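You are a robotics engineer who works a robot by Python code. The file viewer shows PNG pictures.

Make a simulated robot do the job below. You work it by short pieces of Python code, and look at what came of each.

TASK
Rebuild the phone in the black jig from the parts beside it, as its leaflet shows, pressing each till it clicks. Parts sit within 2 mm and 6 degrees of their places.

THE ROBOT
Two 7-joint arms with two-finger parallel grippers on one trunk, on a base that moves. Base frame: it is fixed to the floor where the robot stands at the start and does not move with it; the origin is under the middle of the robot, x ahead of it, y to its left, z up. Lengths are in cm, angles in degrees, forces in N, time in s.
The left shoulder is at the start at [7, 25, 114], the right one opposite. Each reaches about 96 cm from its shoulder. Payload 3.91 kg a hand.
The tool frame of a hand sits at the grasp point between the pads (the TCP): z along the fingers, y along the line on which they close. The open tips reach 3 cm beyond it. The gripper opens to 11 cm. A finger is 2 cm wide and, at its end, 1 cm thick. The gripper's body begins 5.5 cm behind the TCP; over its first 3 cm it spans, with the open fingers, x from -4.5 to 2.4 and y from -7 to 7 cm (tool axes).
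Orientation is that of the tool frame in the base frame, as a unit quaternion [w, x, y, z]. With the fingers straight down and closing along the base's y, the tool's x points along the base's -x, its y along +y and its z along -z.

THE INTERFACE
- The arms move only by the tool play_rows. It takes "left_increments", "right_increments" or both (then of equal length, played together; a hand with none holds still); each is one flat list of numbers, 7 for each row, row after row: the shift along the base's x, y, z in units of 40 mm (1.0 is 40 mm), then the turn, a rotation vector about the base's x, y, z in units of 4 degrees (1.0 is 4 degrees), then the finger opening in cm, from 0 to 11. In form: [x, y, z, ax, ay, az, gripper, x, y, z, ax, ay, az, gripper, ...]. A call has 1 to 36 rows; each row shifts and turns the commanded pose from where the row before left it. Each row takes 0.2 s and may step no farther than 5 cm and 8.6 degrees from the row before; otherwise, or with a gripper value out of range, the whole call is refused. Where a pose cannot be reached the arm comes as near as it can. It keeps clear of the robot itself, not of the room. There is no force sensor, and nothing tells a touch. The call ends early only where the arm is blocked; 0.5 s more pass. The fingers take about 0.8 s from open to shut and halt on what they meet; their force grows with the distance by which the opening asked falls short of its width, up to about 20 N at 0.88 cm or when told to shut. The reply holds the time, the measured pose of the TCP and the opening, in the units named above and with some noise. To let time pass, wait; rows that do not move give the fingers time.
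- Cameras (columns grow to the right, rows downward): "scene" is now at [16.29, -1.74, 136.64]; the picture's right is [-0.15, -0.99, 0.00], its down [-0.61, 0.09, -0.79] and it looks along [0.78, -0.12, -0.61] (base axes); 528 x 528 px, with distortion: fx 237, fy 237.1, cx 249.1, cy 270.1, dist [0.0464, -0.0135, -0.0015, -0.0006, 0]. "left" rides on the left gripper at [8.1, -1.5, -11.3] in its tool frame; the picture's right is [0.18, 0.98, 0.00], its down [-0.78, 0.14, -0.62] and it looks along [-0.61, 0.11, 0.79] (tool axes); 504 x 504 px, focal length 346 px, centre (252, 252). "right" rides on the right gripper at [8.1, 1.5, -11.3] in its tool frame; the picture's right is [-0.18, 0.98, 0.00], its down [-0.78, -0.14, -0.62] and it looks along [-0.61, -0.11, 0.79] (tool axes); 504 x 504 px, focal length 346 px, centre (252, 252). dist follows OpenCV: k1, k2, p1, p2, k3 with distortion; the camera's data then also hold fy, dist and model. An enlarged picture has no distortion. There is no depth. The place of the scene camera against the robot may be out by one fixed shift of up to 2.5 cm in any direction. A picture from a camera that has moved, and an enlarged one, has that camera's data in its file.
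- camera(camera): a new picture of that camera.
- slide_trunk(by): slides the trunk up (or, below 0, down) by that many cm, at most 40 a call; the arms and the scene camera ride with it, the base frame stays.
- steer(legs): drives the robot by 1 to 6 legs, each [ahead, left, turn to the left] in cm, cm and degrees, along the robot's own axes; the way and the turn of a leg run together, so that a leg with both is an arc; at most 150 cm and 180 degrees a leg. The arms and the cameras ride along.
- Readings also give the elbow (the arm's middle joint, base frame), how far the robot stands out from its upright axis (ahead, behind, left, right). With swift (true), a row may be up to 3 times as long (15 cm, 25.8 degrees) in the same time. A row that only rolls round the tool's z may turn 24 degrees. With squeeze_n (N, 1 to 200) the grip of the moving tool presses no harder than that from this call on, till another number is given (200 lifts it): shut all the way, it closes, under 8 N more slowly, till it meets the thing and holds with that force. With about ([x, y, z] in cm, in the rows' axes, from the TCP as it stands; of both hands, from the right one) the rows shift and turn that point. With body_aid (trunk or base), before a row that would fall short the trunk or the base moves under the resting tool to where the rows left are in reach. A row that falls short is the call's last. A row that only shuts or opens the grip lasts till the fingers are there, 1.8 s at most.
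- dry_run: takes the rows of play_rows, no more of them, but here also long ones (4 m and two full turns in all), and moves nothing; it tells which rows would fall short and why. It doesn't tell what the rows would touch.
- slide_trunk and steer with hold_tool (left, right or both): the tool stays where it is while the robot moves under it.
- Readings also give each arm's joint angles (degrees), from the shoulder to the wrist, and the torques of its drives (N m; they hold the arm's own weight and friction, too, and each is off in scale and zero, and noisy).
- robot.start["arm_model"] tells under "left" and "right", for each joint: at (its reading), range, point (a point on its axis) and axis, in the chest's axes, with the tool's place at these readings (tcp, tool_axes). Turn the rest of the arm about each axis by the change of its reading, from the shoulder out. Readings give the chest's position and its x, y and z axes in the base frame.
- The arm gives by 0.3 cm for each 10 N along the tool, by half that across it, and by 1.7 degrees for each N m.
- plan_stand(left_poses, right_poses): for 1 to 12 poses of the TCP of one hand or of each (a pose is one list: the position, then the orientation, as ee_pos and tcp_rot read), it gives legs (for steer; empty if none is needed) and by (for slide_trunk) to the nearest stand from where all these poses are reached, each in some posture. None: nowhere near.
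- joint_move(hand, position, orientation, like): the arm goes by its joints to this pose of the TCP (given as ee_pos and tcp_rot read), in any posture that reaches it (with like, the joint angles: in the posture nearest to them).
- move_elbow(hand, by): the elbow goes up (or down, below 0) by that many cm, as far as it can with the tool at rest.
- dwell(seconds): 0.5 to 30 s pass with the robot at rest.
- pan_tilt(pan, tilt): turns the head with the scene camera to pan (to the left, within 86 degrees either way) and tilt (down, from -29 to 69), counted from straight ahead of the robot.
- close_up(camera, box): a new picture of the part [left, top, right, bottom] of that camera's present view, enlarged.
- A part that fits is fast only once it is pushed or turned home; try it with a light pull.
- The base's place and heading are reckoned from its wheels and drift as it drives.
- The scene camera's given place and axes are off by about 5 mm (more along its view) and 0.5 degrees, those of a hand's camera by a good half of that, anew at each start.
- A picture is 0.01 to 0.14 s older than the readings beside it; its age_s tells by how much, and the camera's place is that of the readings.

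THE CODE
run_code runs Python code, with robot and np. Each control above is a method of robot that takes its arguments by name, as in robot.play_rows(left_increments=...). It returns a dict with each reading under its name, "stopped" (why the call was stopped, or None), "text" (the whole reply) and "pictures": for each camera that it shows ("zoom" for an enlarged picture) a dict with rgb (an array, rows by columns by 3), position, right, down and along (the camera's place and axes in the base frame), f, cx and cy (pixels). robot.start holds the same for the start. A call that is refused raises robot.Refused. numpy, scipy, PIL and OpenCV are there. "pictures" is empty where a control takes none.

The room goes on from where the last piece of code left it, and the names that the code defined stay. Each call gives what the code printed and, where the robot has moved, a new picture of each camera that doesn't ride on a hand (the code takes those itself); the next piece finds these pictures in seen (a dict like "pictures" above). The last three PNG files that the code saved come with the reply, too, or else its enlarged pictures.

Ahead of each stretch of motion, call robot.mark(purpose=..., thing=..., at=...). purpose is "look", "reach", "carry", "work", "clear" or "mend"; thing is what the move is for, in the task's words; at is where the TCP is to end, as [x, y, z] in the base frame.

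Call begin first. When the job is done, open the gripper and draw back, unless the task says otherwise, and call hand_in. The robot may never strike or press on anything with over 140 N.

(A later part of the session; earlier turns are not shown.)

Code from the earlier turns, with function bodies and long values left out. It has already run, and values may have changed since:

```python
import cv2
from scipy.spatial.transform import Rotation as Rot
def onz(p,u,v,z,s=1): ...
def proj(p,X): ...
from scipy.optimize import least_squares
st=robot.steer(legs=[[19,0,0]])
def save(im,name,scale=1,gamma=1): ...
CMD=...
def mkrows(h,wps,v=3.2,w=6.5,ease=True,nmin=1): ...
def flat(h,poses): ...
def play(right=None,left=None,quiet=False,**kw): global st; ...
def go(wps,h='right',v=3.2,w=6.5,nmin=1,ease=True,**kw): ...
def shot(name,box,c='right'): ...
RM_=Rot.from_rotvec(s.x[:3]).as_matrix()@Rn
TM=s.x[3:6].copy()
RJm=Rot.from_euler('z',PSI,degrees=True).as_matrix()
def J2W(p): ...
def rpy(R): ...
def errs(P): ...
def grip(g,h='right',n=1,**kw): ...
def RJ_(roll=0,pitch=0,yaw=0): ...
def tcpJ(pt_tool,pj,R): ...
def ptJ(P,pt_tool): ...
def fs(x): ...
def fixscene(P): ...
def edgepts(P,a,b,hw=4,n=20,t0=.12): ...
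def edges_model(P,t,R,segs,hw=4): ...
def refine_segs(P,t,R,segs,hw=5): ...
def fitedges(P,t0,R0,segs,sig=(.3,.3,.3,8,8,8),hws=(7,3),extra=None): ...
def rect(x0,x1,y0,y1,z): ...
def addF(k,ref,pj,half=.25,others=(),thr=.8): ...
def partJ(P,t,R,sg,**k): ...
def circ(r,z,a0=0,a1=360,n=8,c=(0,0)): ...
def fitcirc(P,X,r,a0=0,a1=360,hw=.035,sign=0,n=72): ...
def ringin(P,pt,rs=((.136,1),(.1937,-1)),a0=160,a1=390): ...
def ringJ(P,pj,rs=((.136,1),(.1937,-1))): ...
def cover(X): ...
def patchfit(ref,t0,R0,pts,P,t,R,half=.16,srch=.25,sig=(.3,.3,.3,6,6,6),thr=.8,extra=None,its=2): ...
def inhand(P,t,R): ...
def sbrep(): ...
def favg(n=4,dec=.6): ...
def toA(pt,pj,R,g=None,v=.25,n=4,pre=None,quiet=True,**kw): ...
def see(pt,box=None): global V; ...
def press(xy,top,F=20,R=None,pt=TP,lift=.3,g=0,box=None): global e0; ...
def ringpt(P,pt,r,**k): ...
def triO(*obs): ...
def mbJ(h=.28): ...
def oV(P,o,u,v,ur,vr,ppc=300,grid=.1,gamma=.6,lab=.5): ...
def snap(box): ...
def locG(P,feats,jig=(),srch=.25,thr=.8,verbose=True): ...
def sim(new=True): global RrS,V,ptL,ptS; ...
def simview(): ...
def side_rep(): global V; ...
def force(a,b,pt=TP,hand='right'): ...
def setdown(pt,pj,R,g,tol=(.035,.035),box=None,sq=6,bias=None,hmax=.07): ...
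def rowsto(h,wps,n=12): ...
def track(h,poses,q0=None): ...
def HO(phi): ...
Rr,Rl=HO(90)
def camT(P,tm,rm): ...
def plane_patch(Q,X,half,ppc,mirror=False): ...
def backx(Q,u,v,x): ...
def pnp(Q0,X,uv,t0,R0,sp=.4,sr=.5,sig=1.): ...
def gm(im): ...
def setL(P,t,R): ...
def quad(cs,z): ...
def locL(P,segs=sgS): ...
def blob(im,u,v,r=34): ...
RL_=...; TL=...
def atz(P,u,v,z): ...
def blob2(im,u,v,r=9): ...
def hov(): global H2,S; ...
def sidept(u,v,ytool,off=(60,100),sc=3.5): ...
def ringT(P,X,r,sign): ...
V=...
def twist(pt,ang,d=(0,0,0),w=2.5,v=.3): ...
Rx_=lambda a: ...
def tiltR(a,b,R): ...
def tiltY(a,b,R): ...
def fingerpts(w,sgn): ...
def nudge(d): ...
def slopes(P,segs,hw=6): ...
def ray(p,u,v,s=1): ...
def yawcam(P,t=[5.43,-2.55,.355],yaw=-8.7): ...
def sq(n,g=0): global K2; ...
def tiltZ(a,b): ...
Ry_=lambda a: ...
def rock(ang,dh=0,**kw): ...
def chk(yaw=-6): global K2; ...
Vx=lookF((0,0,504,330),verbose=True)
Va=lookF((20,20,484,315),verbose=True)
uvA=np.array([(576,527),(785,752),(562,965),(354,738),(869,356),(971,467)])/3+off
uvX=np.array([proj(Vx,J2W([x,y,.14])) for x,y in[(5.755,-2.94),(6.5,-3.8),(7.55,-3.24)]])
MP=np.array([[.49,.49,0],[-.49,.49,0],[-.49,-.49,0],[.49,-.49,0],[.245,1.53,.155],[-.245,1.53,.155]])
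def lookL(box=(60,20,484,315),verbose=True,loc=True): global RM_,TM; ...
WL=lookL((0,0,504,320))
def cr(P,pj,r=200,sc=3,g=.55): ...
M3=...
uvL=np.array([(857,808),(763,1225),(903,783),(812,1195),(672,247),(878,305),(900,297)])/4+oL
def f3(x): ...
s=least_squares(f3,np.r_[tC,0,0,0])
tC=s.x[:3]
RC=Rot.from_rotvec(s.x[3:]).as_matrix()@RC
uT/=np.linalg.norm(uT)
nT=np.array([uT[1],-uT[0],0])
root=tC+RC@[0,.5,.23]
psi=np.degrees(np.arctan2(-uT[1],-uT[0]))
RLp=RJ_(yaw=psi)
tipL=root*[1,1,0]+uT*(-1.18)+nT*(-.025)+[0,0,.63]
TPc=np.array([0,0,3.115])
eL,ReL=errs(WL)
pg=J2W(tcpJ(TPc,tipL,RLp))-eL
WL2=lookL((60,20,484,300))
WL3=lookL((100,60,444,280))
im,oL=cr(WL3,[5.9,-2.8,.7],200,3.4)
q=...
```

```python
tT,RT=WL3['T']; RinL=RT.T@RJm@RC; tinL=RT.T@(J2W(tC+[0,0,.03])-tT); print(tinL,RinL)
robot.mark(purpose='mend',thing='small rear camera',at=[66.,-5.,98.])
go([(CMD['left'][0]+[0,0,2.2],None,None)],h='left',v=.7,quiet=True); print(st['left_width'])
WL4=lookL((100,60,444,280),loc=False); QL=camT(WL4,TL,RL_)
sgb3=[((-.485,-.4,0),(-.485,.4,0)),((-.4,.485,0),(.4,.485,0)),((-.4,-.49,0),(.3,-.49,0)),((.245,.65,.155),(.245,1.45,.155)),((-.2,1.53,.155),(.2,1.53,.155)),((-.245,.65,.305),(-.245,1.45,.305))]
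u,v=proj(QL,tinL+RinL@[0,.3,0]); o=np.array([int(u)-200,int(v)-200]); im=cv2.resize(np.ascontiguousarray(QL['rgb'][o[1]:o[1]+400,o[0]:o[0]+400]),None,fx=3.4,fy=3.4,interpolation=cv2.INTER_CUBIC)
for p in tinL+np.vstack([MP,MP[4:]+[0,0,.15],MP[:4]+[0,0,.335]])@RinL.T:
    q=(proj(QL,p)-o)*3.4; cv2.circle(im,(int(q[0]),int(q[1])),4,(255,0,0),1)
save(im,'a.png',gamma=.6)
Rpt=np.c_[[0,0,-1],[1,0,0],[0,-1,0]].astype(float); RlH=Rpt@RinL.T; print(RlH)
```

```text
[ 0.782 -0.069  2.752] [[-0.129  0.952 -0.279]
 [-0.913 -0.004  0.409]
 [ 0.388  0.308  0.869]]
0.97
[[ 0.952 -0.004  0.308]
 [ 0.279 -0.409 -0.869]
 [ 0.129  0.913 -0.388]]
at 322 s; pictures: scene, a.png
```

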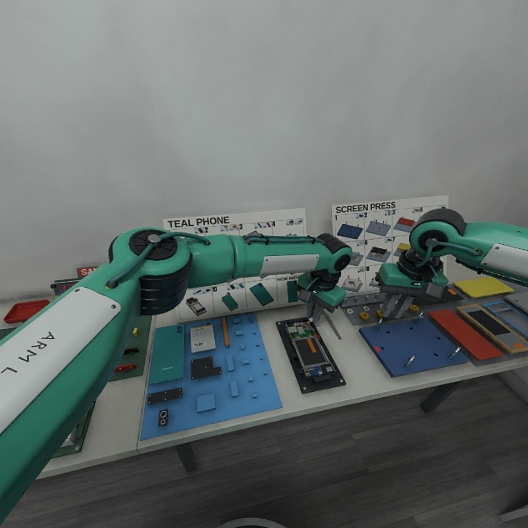

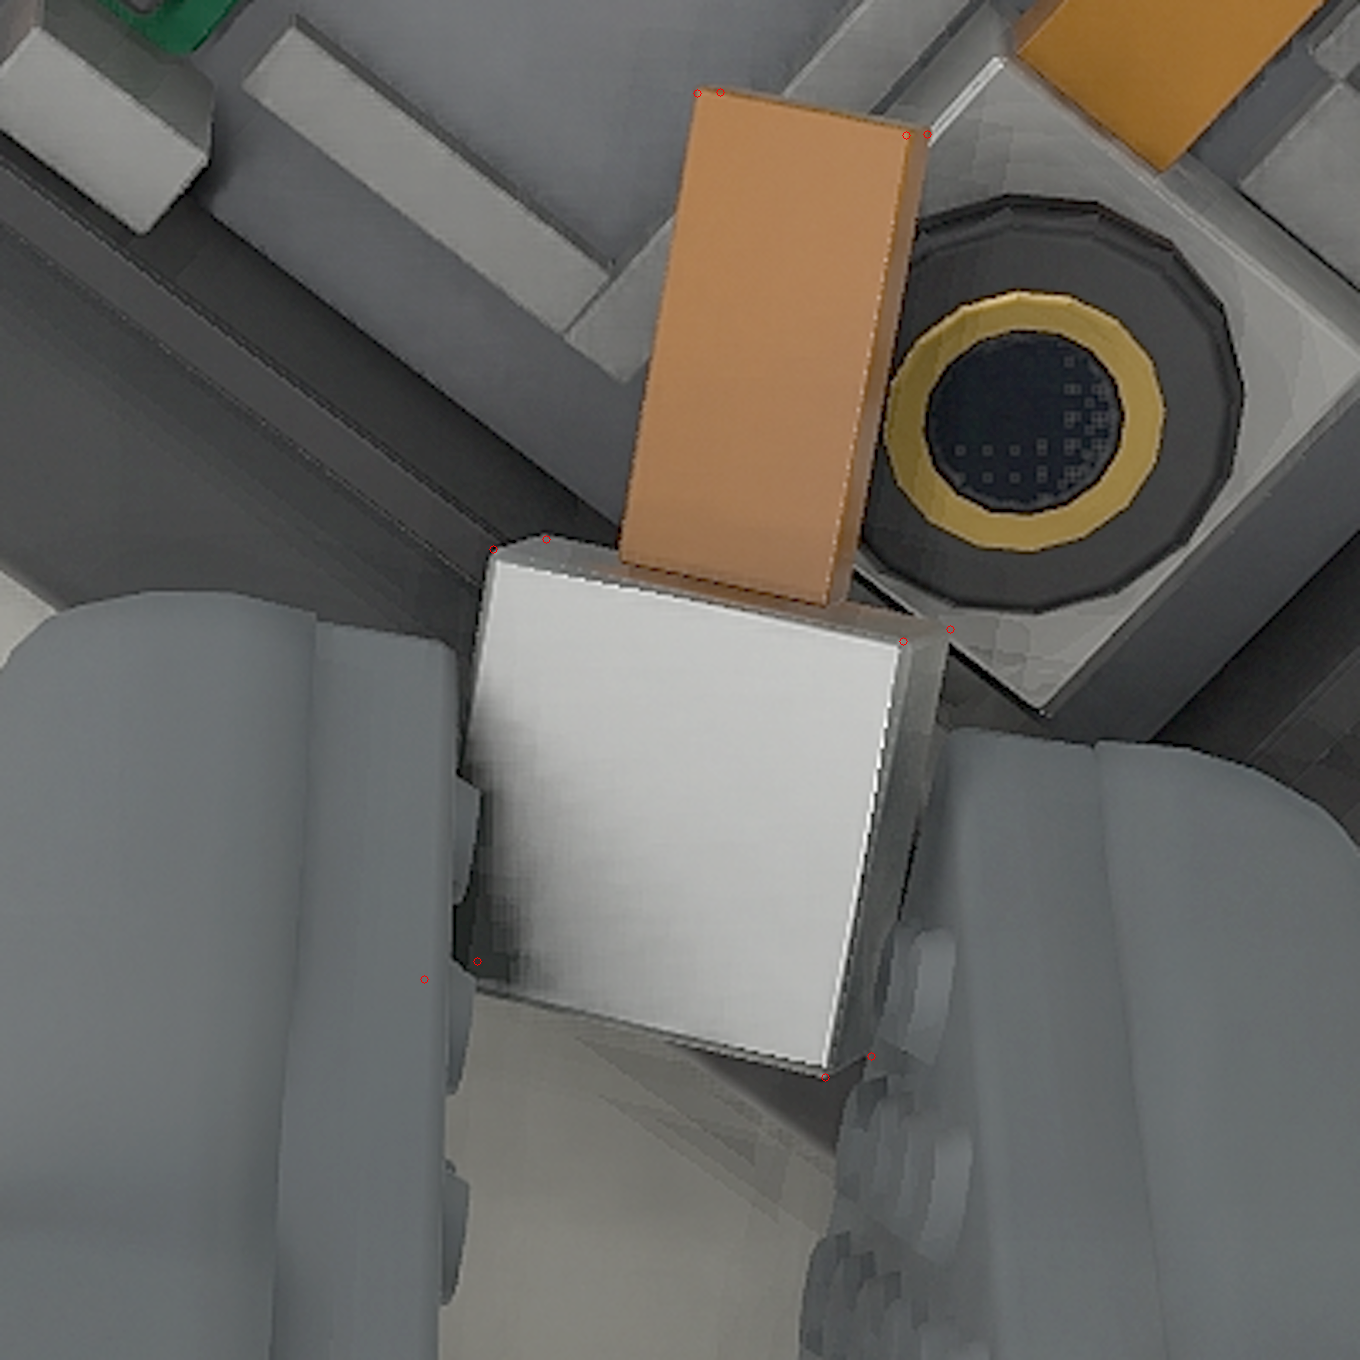

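```python
HP=np.array([66,-8,98.]); Lh=HP-RlH@tinL; Rh=HP+Rpt@[0,1.79,.305]-Rr@[0,0,2.975]; print(Lh,Rh)
pl,Rl0,_=CMD['left']; pr=CMD['right'][0]
L=mkrows('left',[(pl+[-1,2.5,3],Rot.from_rotvec(Rot.from_matrix(RlH@Rl0.T).as_rotvec()*.1).as_matrix()@Rl0,0),(Lh,RlH,0)],v=1.5,w=5.5)
Rq=mkrows('right',[(Rh-[0,12,0],Rr,1.3),(Rh-[0,2.2,0],Rr,1.3)],v=2,w=7,nmin=len(L)+3)
n=max(len(L),len(Rq)); print(len(L),len(Rq))
r=robot.dry_run(left_increments=flat('left',L+[L[-1]]*(n-len(L))),right_increments=flat('right',Rq+[Rq[-1]]*(n-len(Rq)))); print(r['text'])
print(min(np.linalg.norm(a[0]-b[0]) for a,b in zip(L[:-3],Rq)))
if 'every row' in r['text']:
    robot.mark(purpose='mend',thing='small rear camera',at=[float(x) for x in Lh])
    play(left=L,right=Rq,squeeze_n=5)
    H1=shot('H1',[100,60,404,315],'right'); HL1=shot('HL1',[100,60,404,315],'left')
    save(H1['rgb'][300:1100,500:1400],'a.png',gamma=.7,scale=1.6); save(HL1['rgb'][300:1100,500:1400],'b.png',gamma=.7,scale=1.6)
    S=fixscene(dict(robot.close_up(camera='scene',box=[244,292,286,334])['pictures']['zoom'])); save(S['rgb'],'c.png',scale=2.5,gamma=.7)
```

```text
[64.409 -5.855 99.029] [ 67.79 -11.28  98.  ]
25 31
every row is in reach
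16.67706064807258
right t 328.3 cmd [ 67.79 -13.48  98.  ] err [-0.28  0.07  0.04] rot [ 0.32 -0.08  0.24] w 1.4
left t 328.3 cmd [64.409 -5.855 99.029] err [-0.129  0.405 -0.069] rot [-0.25  0.11  0.04] w 0.97
at 328 s; pictures: scene, a.png, b.png, c.png
```

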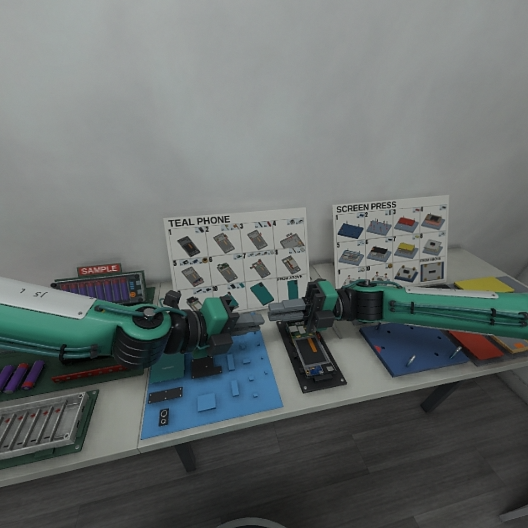

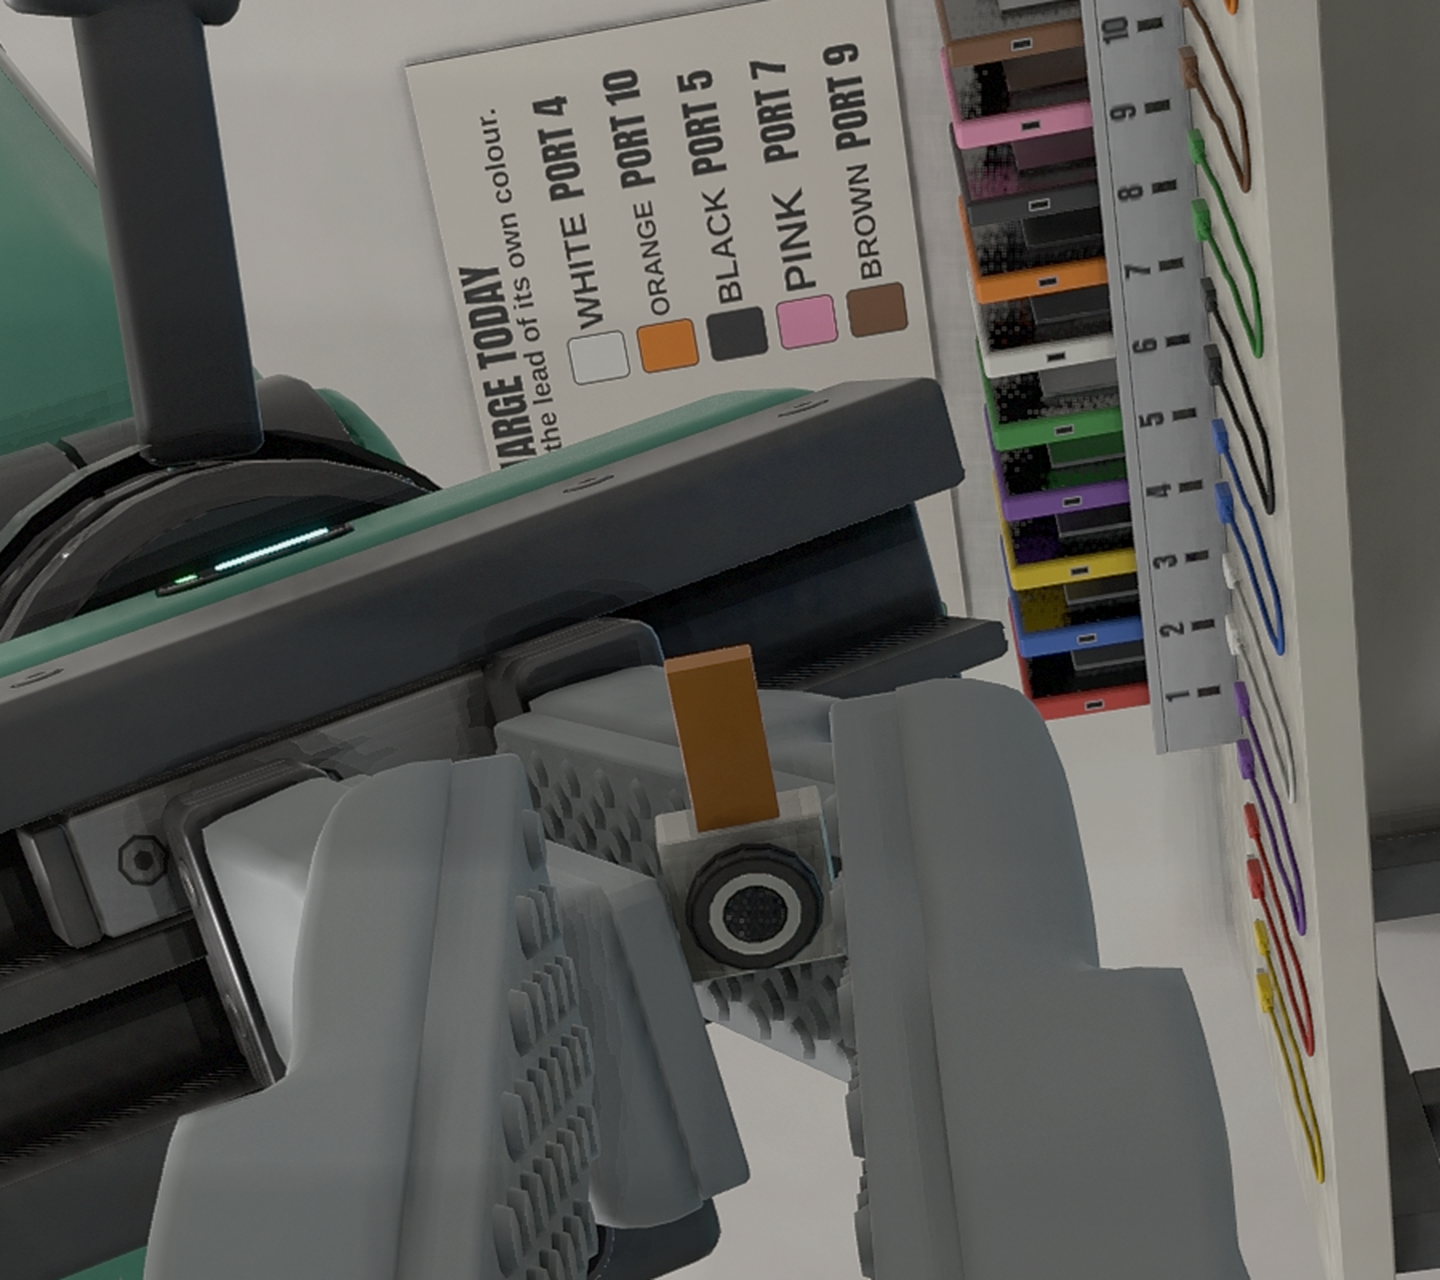

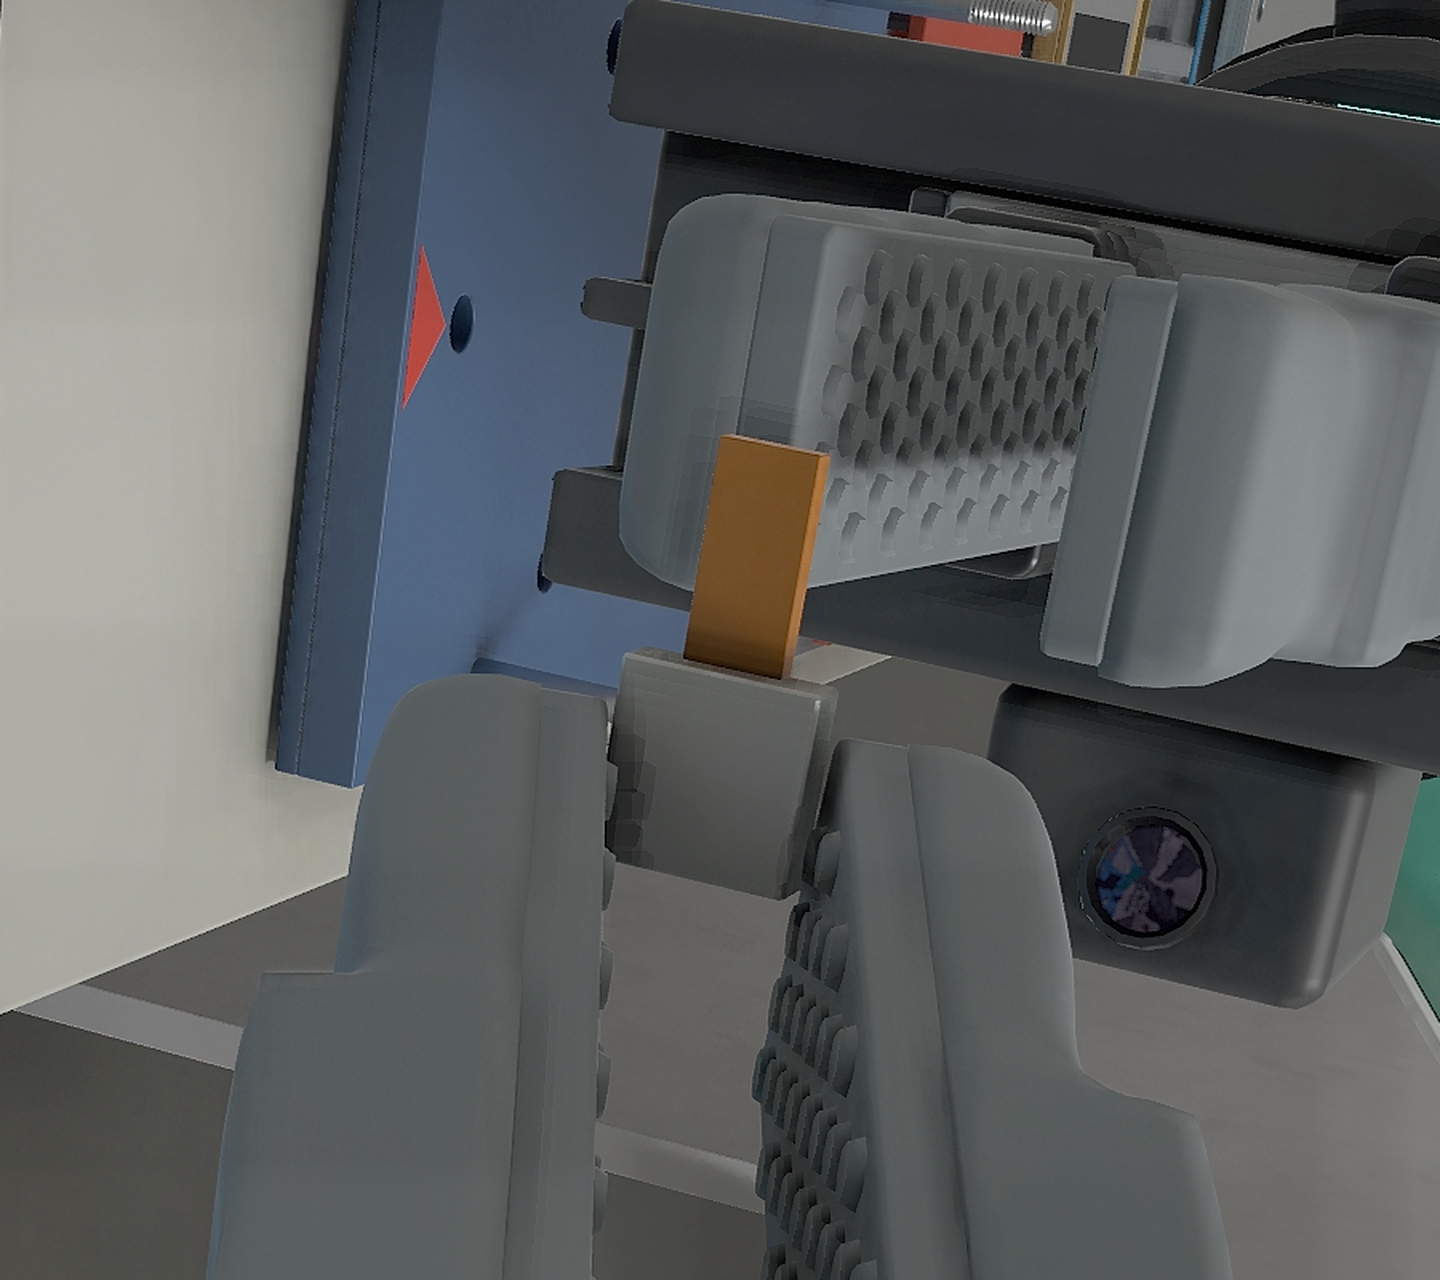

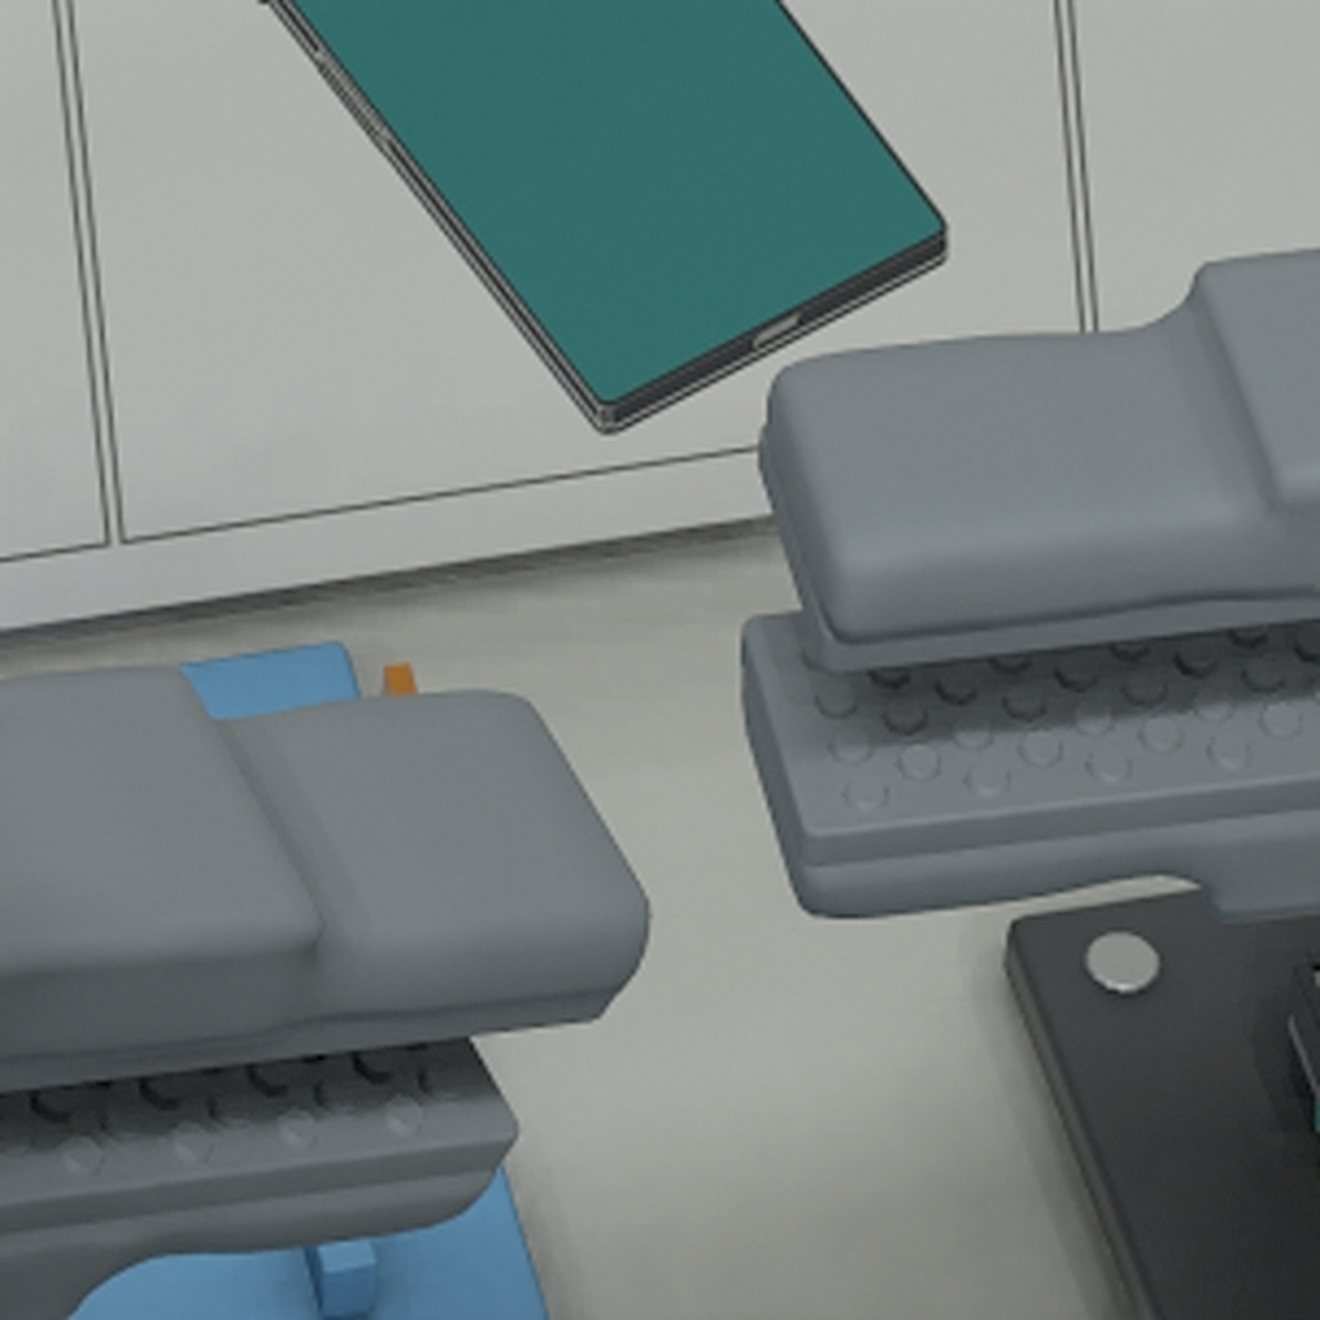

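```python
tR,RR=H1['tcp']; tL_,RLh=HL1['tcp']; QH=camT(H1,TM,RM_)
tp=RR.T@(tL_+RLh@tinL-tR); Rp_=RR.T@RLh@RinL; R_id=Rr.T@Rpt
print('pred back centre',tp,'rot',Rot.from_matrix(Rp_@R_id.T).as_rotvec(degrees=True))
def ringR(P,X):
    Q=camT(P,TM,RM_); out=[]
    X=np.array(X,float)
    b=fitcirc(Q,X,.2722,sign=-1,hw=.06); X=b[0]
    for r,sg_ in((.1935,1),(.272,-1)):
        b=fitcirc(Q,X,r,sign=sg_,hw=.025); out.append(TM+(b[0]-TM)*r/b[1]); print('ring',b[0],out[-1],round(b[2],4))
    return np.mean(out,0)
zl=tp[2]-.455
u,v=(755/1.6+500,914/1.6+300); X0=onz(QH,u,v,zl); rc=ringR(H1,X0)
def tailR(P,z):
    Q=camT(P,TM,RM_); return Q
save(oV(QH,[0,0,rc[2]+.15],[0,1,0],[1,0,0],(-1.2,1.2),(-2.6,.4),ppc=400,grid=.25,gamma=.7,lab=.25),'b.png')
def sidep(u,v,ytool,sc=2.5): return RR.T@(onz(S,u/sc,v/sc,tR[2]-ytool)-tR)
for nme,(u,v),y in [('tail end lens',(411,664),-.245+rc[1]),('tail end back',(385,666),-.245+rc[1]),('up pad near',(838,668),-.76),('low near',(806,835),.76),('low far',(745,622),.76)]: print(nme,sidep(u,v,y))
```

```text
pred back centre [-1.615  0.134  5.818] rot [-0.575  0.202  0.196]
ring [-1.509  0.057  5.363] [-1.484  0.06   5.319] 0.0023
ring [-1.508  0.057  5.363] [-1.412  0.07   5.199] 0.0033
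tail end lens [-0.054 -0.149  5.457]
tail end back [-0.045 -0.148  5.631]
up pad near [-1.022 -0.746  2.819]
low near [-1.099  0.775  2.945]
low far [0.818 0.778 2.93 ]
at 328 s; pictures: b.png
```

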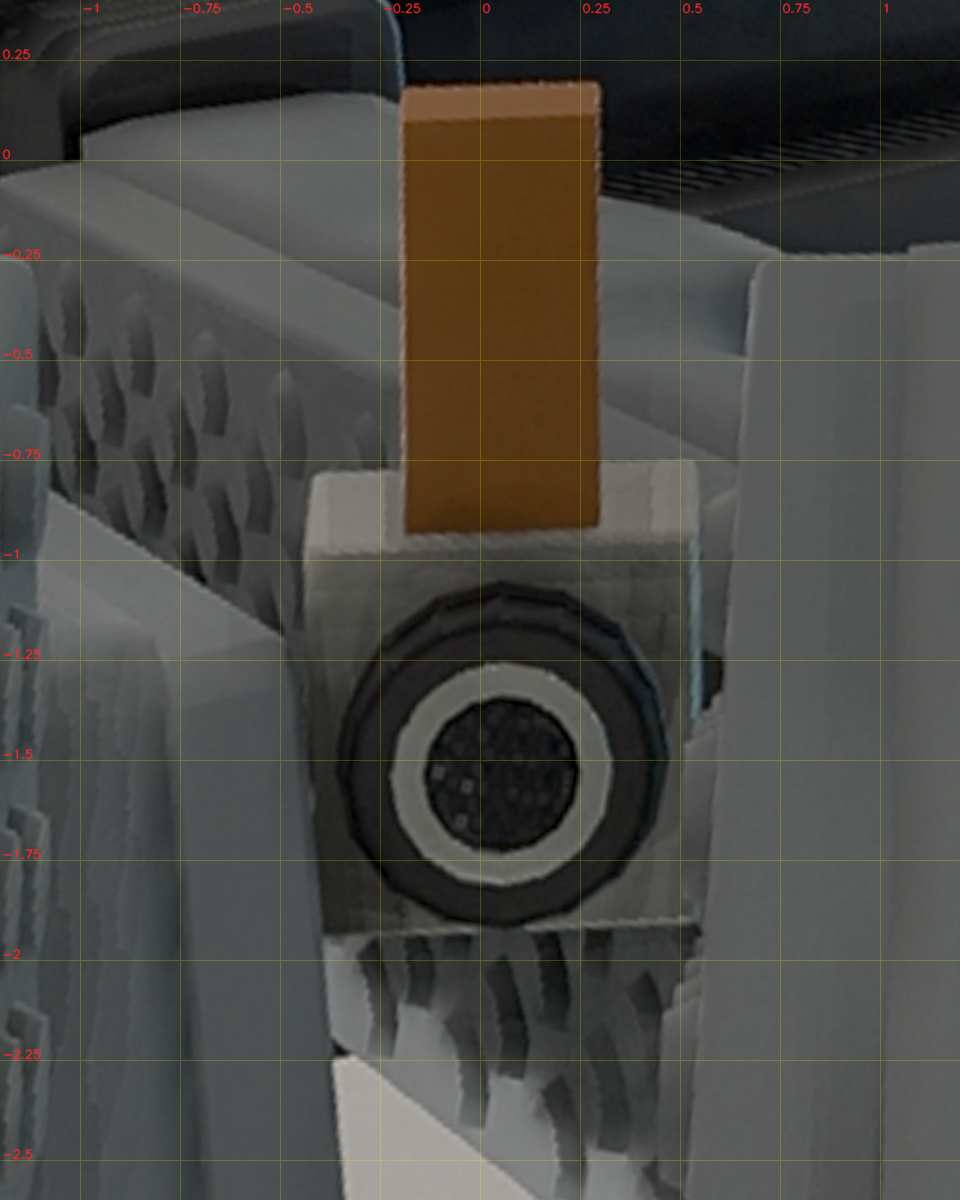

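```python
p0=CMD['right'][0]; d=RR@np.array([.29,.045,2.42])
robot.mark(purpose='mend',thing='small rear camera',at=[float(x) for x in p0+d])
go([(p0+RR@[.29,.045,1.6],None,None),(p0+d,None,None)],v=.7,quiet=True)
def hov2():
    global H2,HL2,S,tR,RR
    H2=shot('H2',[180,130,324,274],'right'); HL2=shot('HL2',[180,130,324,274],'left'); S=fixscene(dict(robot.close_up(camera='scene',box=[244,292,286,334])['pictures']['zoom'])); tR,RR=H2['tcp']
    save(S['rgb'][170:400,100:330],'a.png',scale=5.5,gamma=.6)
    save(oV(camT(H2,TM,RM_),[0,0,3.0],[0,1,0],[1,0,0],(-1.2,1.2),(-2.6,1.2),ppc=330,grid=.25,gamma=.55,lab=.25),'b.png')
    save(HL2['rgb'],'c.png',scale=1.5,gamma=.6); print(st['left_width'],st['right_width'])
hov2()
```

```text
0.97 1.4
at 330 s; pictures: scene, a.png, b.png, c.png
```

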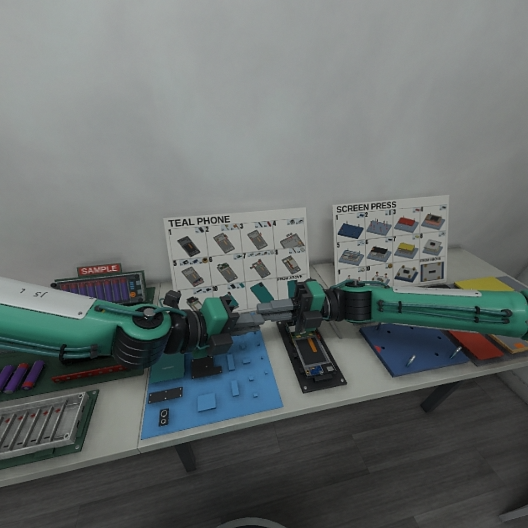

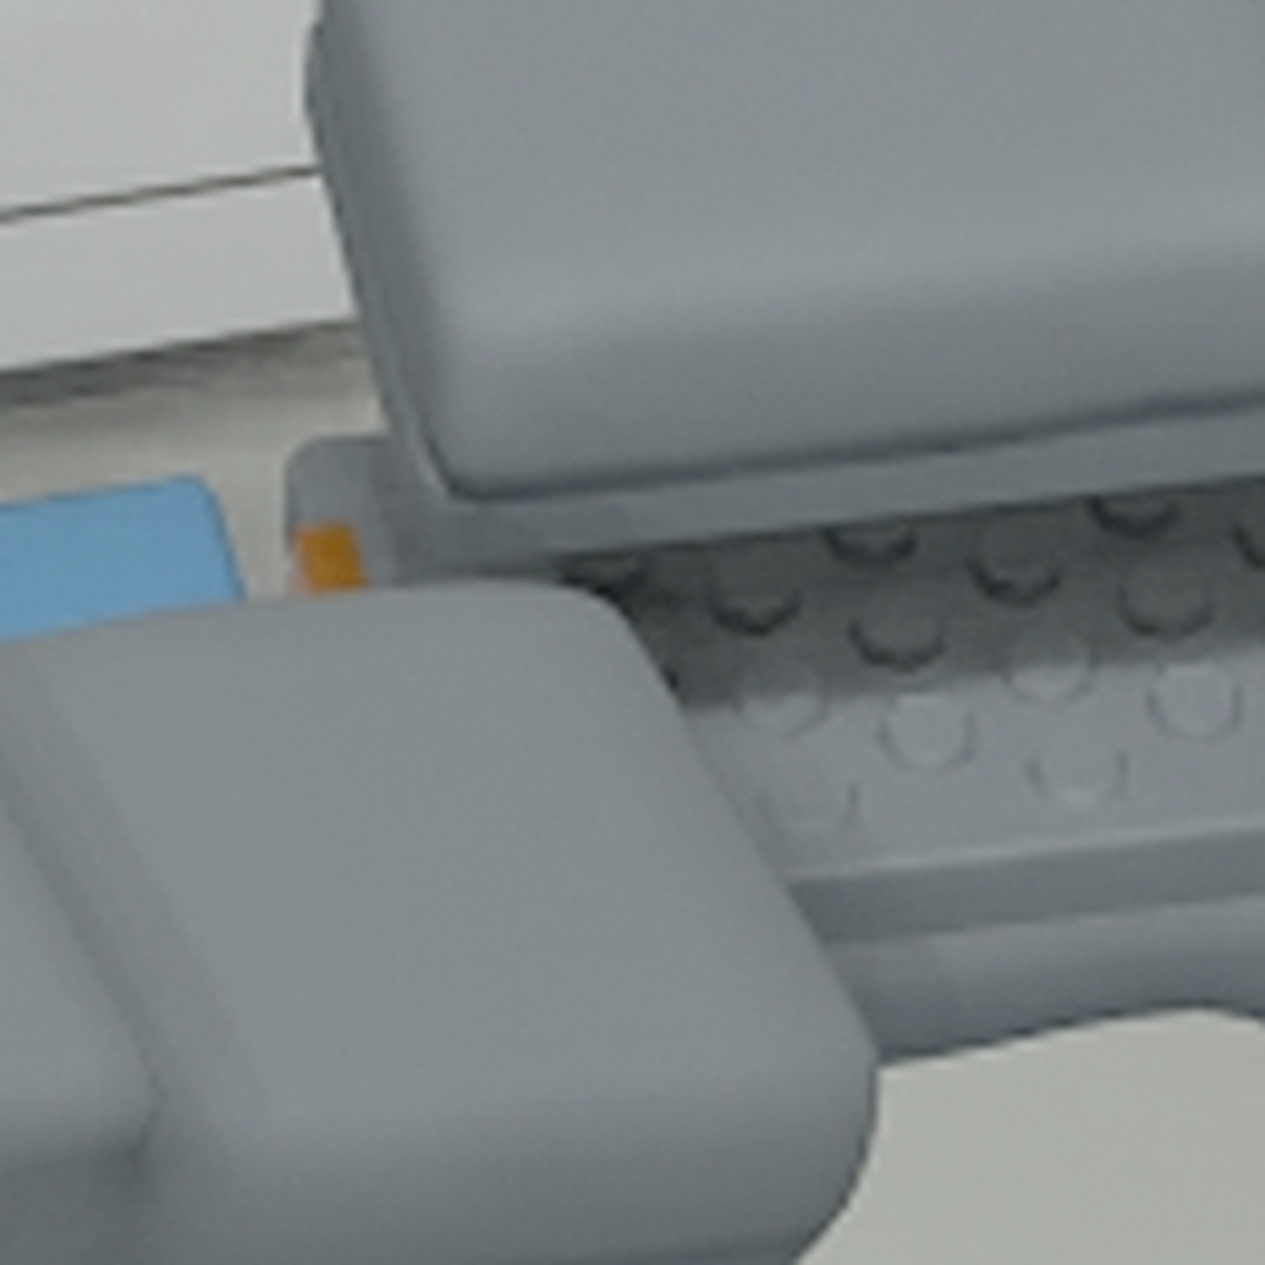

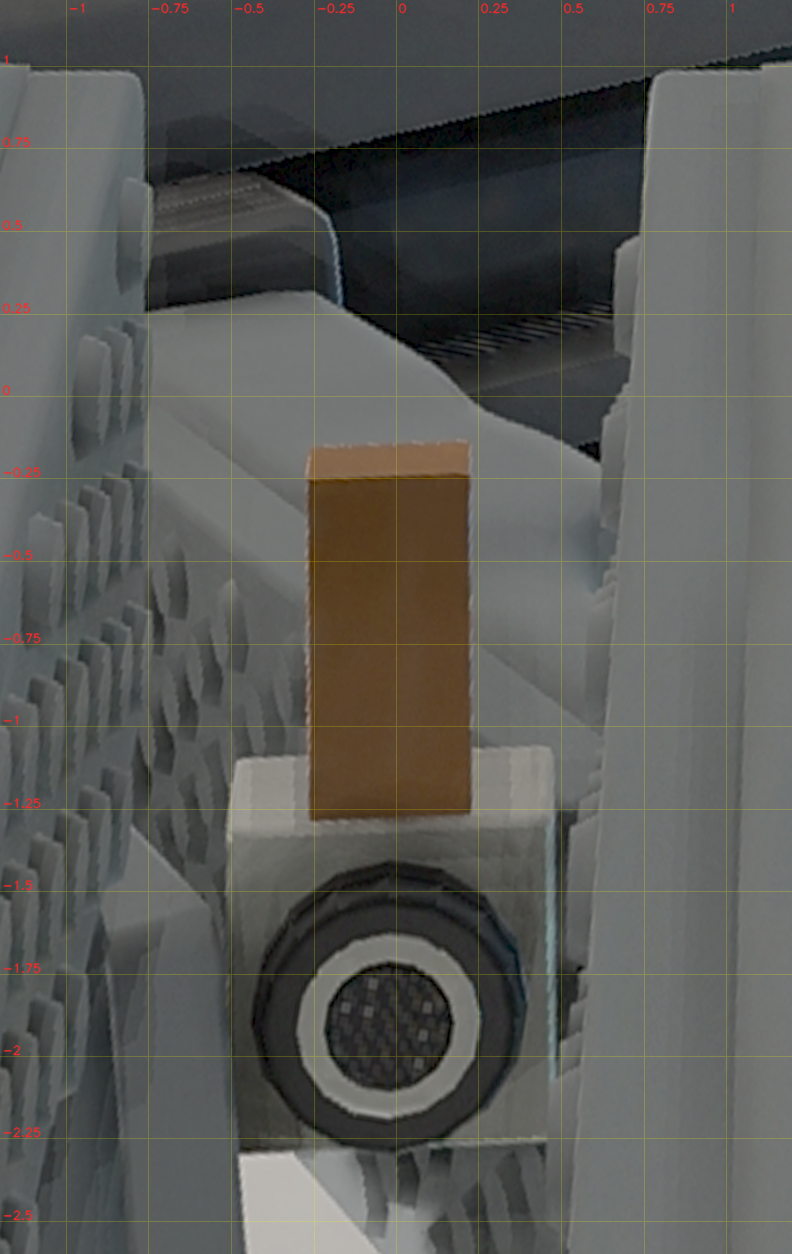

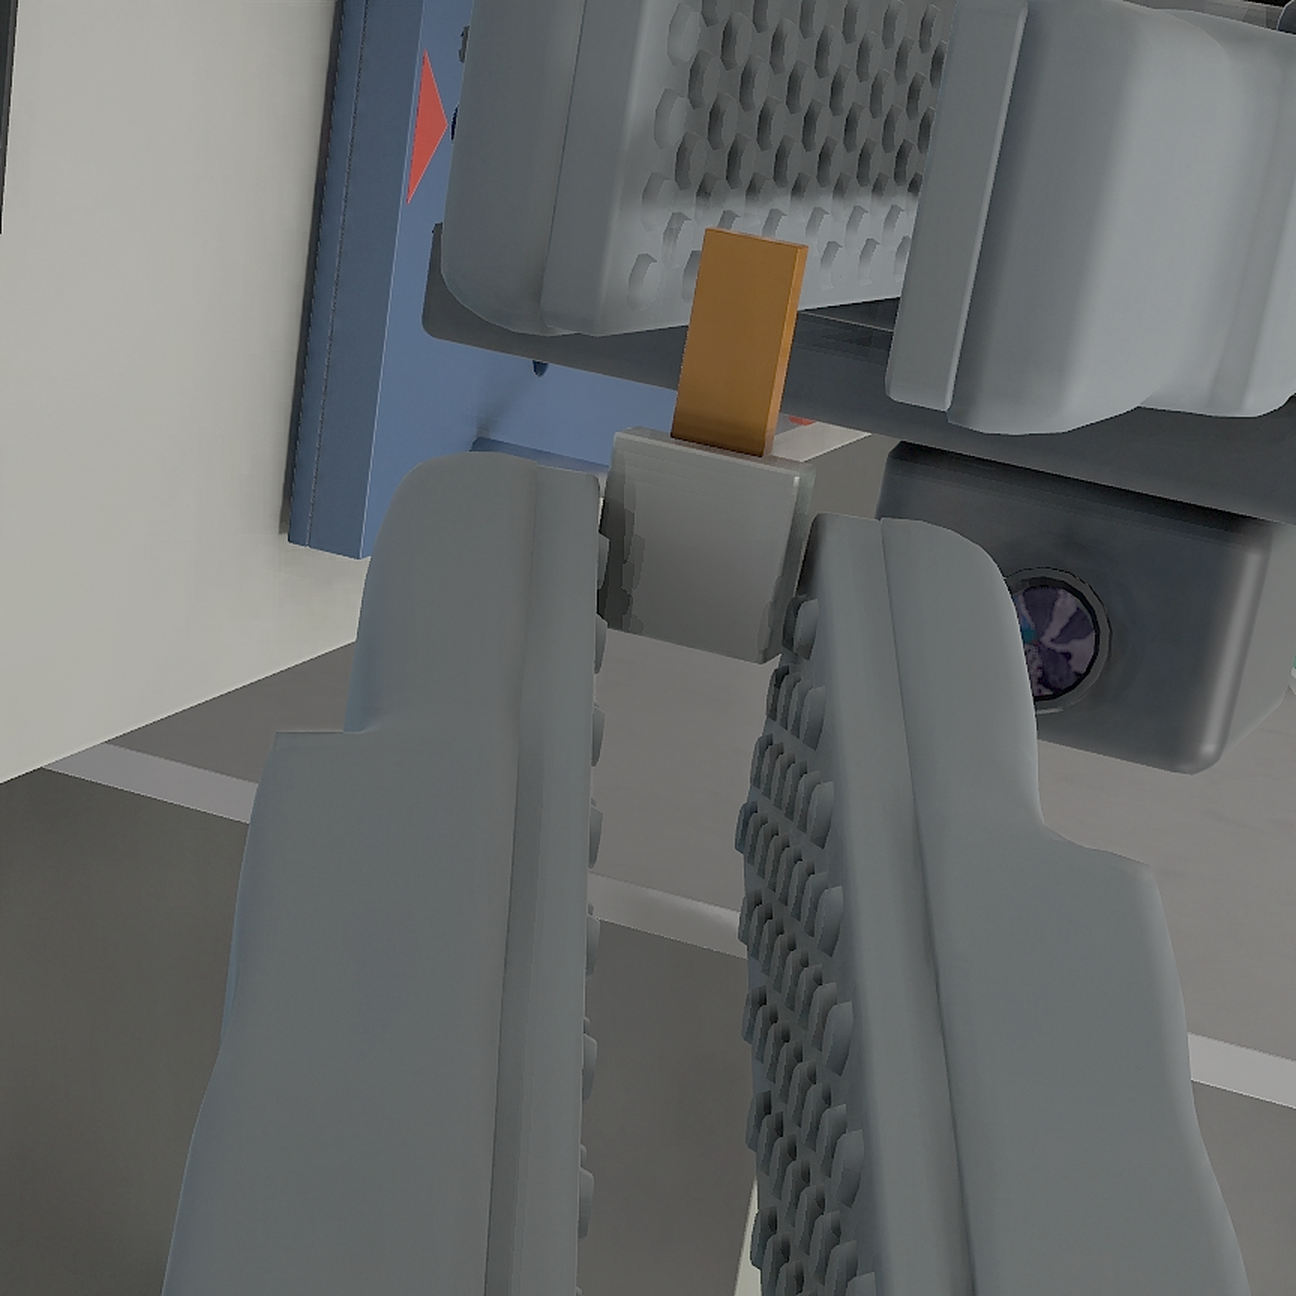

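```python
def side2(u,v,y): return RR.T@(onz(S,u/5.5+100,v/5.5+170,tR[2]-y)-tR)
def leftv(u,v,y):
    Q=camT(HL2,RR.T@(HL2['tcp'][0]+HL2['tcp'][1]@TL-tR),RR.T@HL2['tcp'][1]@RL_); o,d=ray(Q,u/1.5,v/1.5); return o+d*(y-o[1])/d[1]
for nme,(u,v),y in [('tail lens',(351,524),-.265),('tail lens',(366,586),-.265),('tail back',(300,528),-.265),('up pad outer',(440,485),-1.1),('up pad outer',(388,410),-1.1),('low pad',(297,480),.76),('low pad',(303,525),.76)]: print('S',nme,side2(u,v,y))
for nme,(u,v),y in [('tail lens up',(807,246),-.265),('tail lens up root',(773,455),-.265),('tail back up',(796,248),-.265),('tail back low',(706,229),.225),('low pad',(606,300),.76),('low pad',(632,80),.76),('low pad outer',(543,290),1.1),('up pad',(888,385),-.76),('up pad',(935,90),-.76),('up pad outer',(950,405),-1.1)]: print('L',nme,leftv(u,v,y))
ringR(H2,[-1.83,0,2.95]); save(V['rgb'][:10,:10],'a.png')
```

```text
S tail lens [-0.44  -0.255  2.965]
S tail lens [-0.691 -0.255  2.966]
S tail back [-0.432 -0.255  3.12 ]
S up pad outer [-1.075 -1.089  2.844]
S up pad outer [-0.759 -1.09   2.941]
S low pad [0.682 0.766 2.89 ]
S low pad [0.495 0.767 2.906]
L tail lens up [-0.468 -0.265  3.101]
L tail lens up root [-1.507 -0.265  3.055]
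L tail back up [-0.473 -0.265  3.277]
L tail back low [-0.472  0.225  3.23 ]
L low pad [-0.928  0.76   3.035]
L low pad [0.15  0.76  3.148]
L low pad outer [-0.941  1.1    3.056]
L up pad [-1.062 -0.76   2.945]
L up pad [ 0.358 -0.76   3.093]
L up pad outer [-1.092 -1.1    2.974]
ring [-1.875 -0.019  2.95 ] [-1.806 -0.01   2.852] 0.0024
ring [-1.873 -0.019  2.95 ] [-1.742 -0.002  2.764] 0.0036
at 330 s; pictures: a.png
```

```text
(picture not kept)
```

```python
go([(CMD['right'][0]+RR@np.array([-.05,-.02,.11]),None,None)],quiet=True)
grip(0,squeeze_n=5,quiet=True); hov2()
```

```text
0.99 0.0
at 331 s; pictures: scene, a.png, b.png, c.png
```

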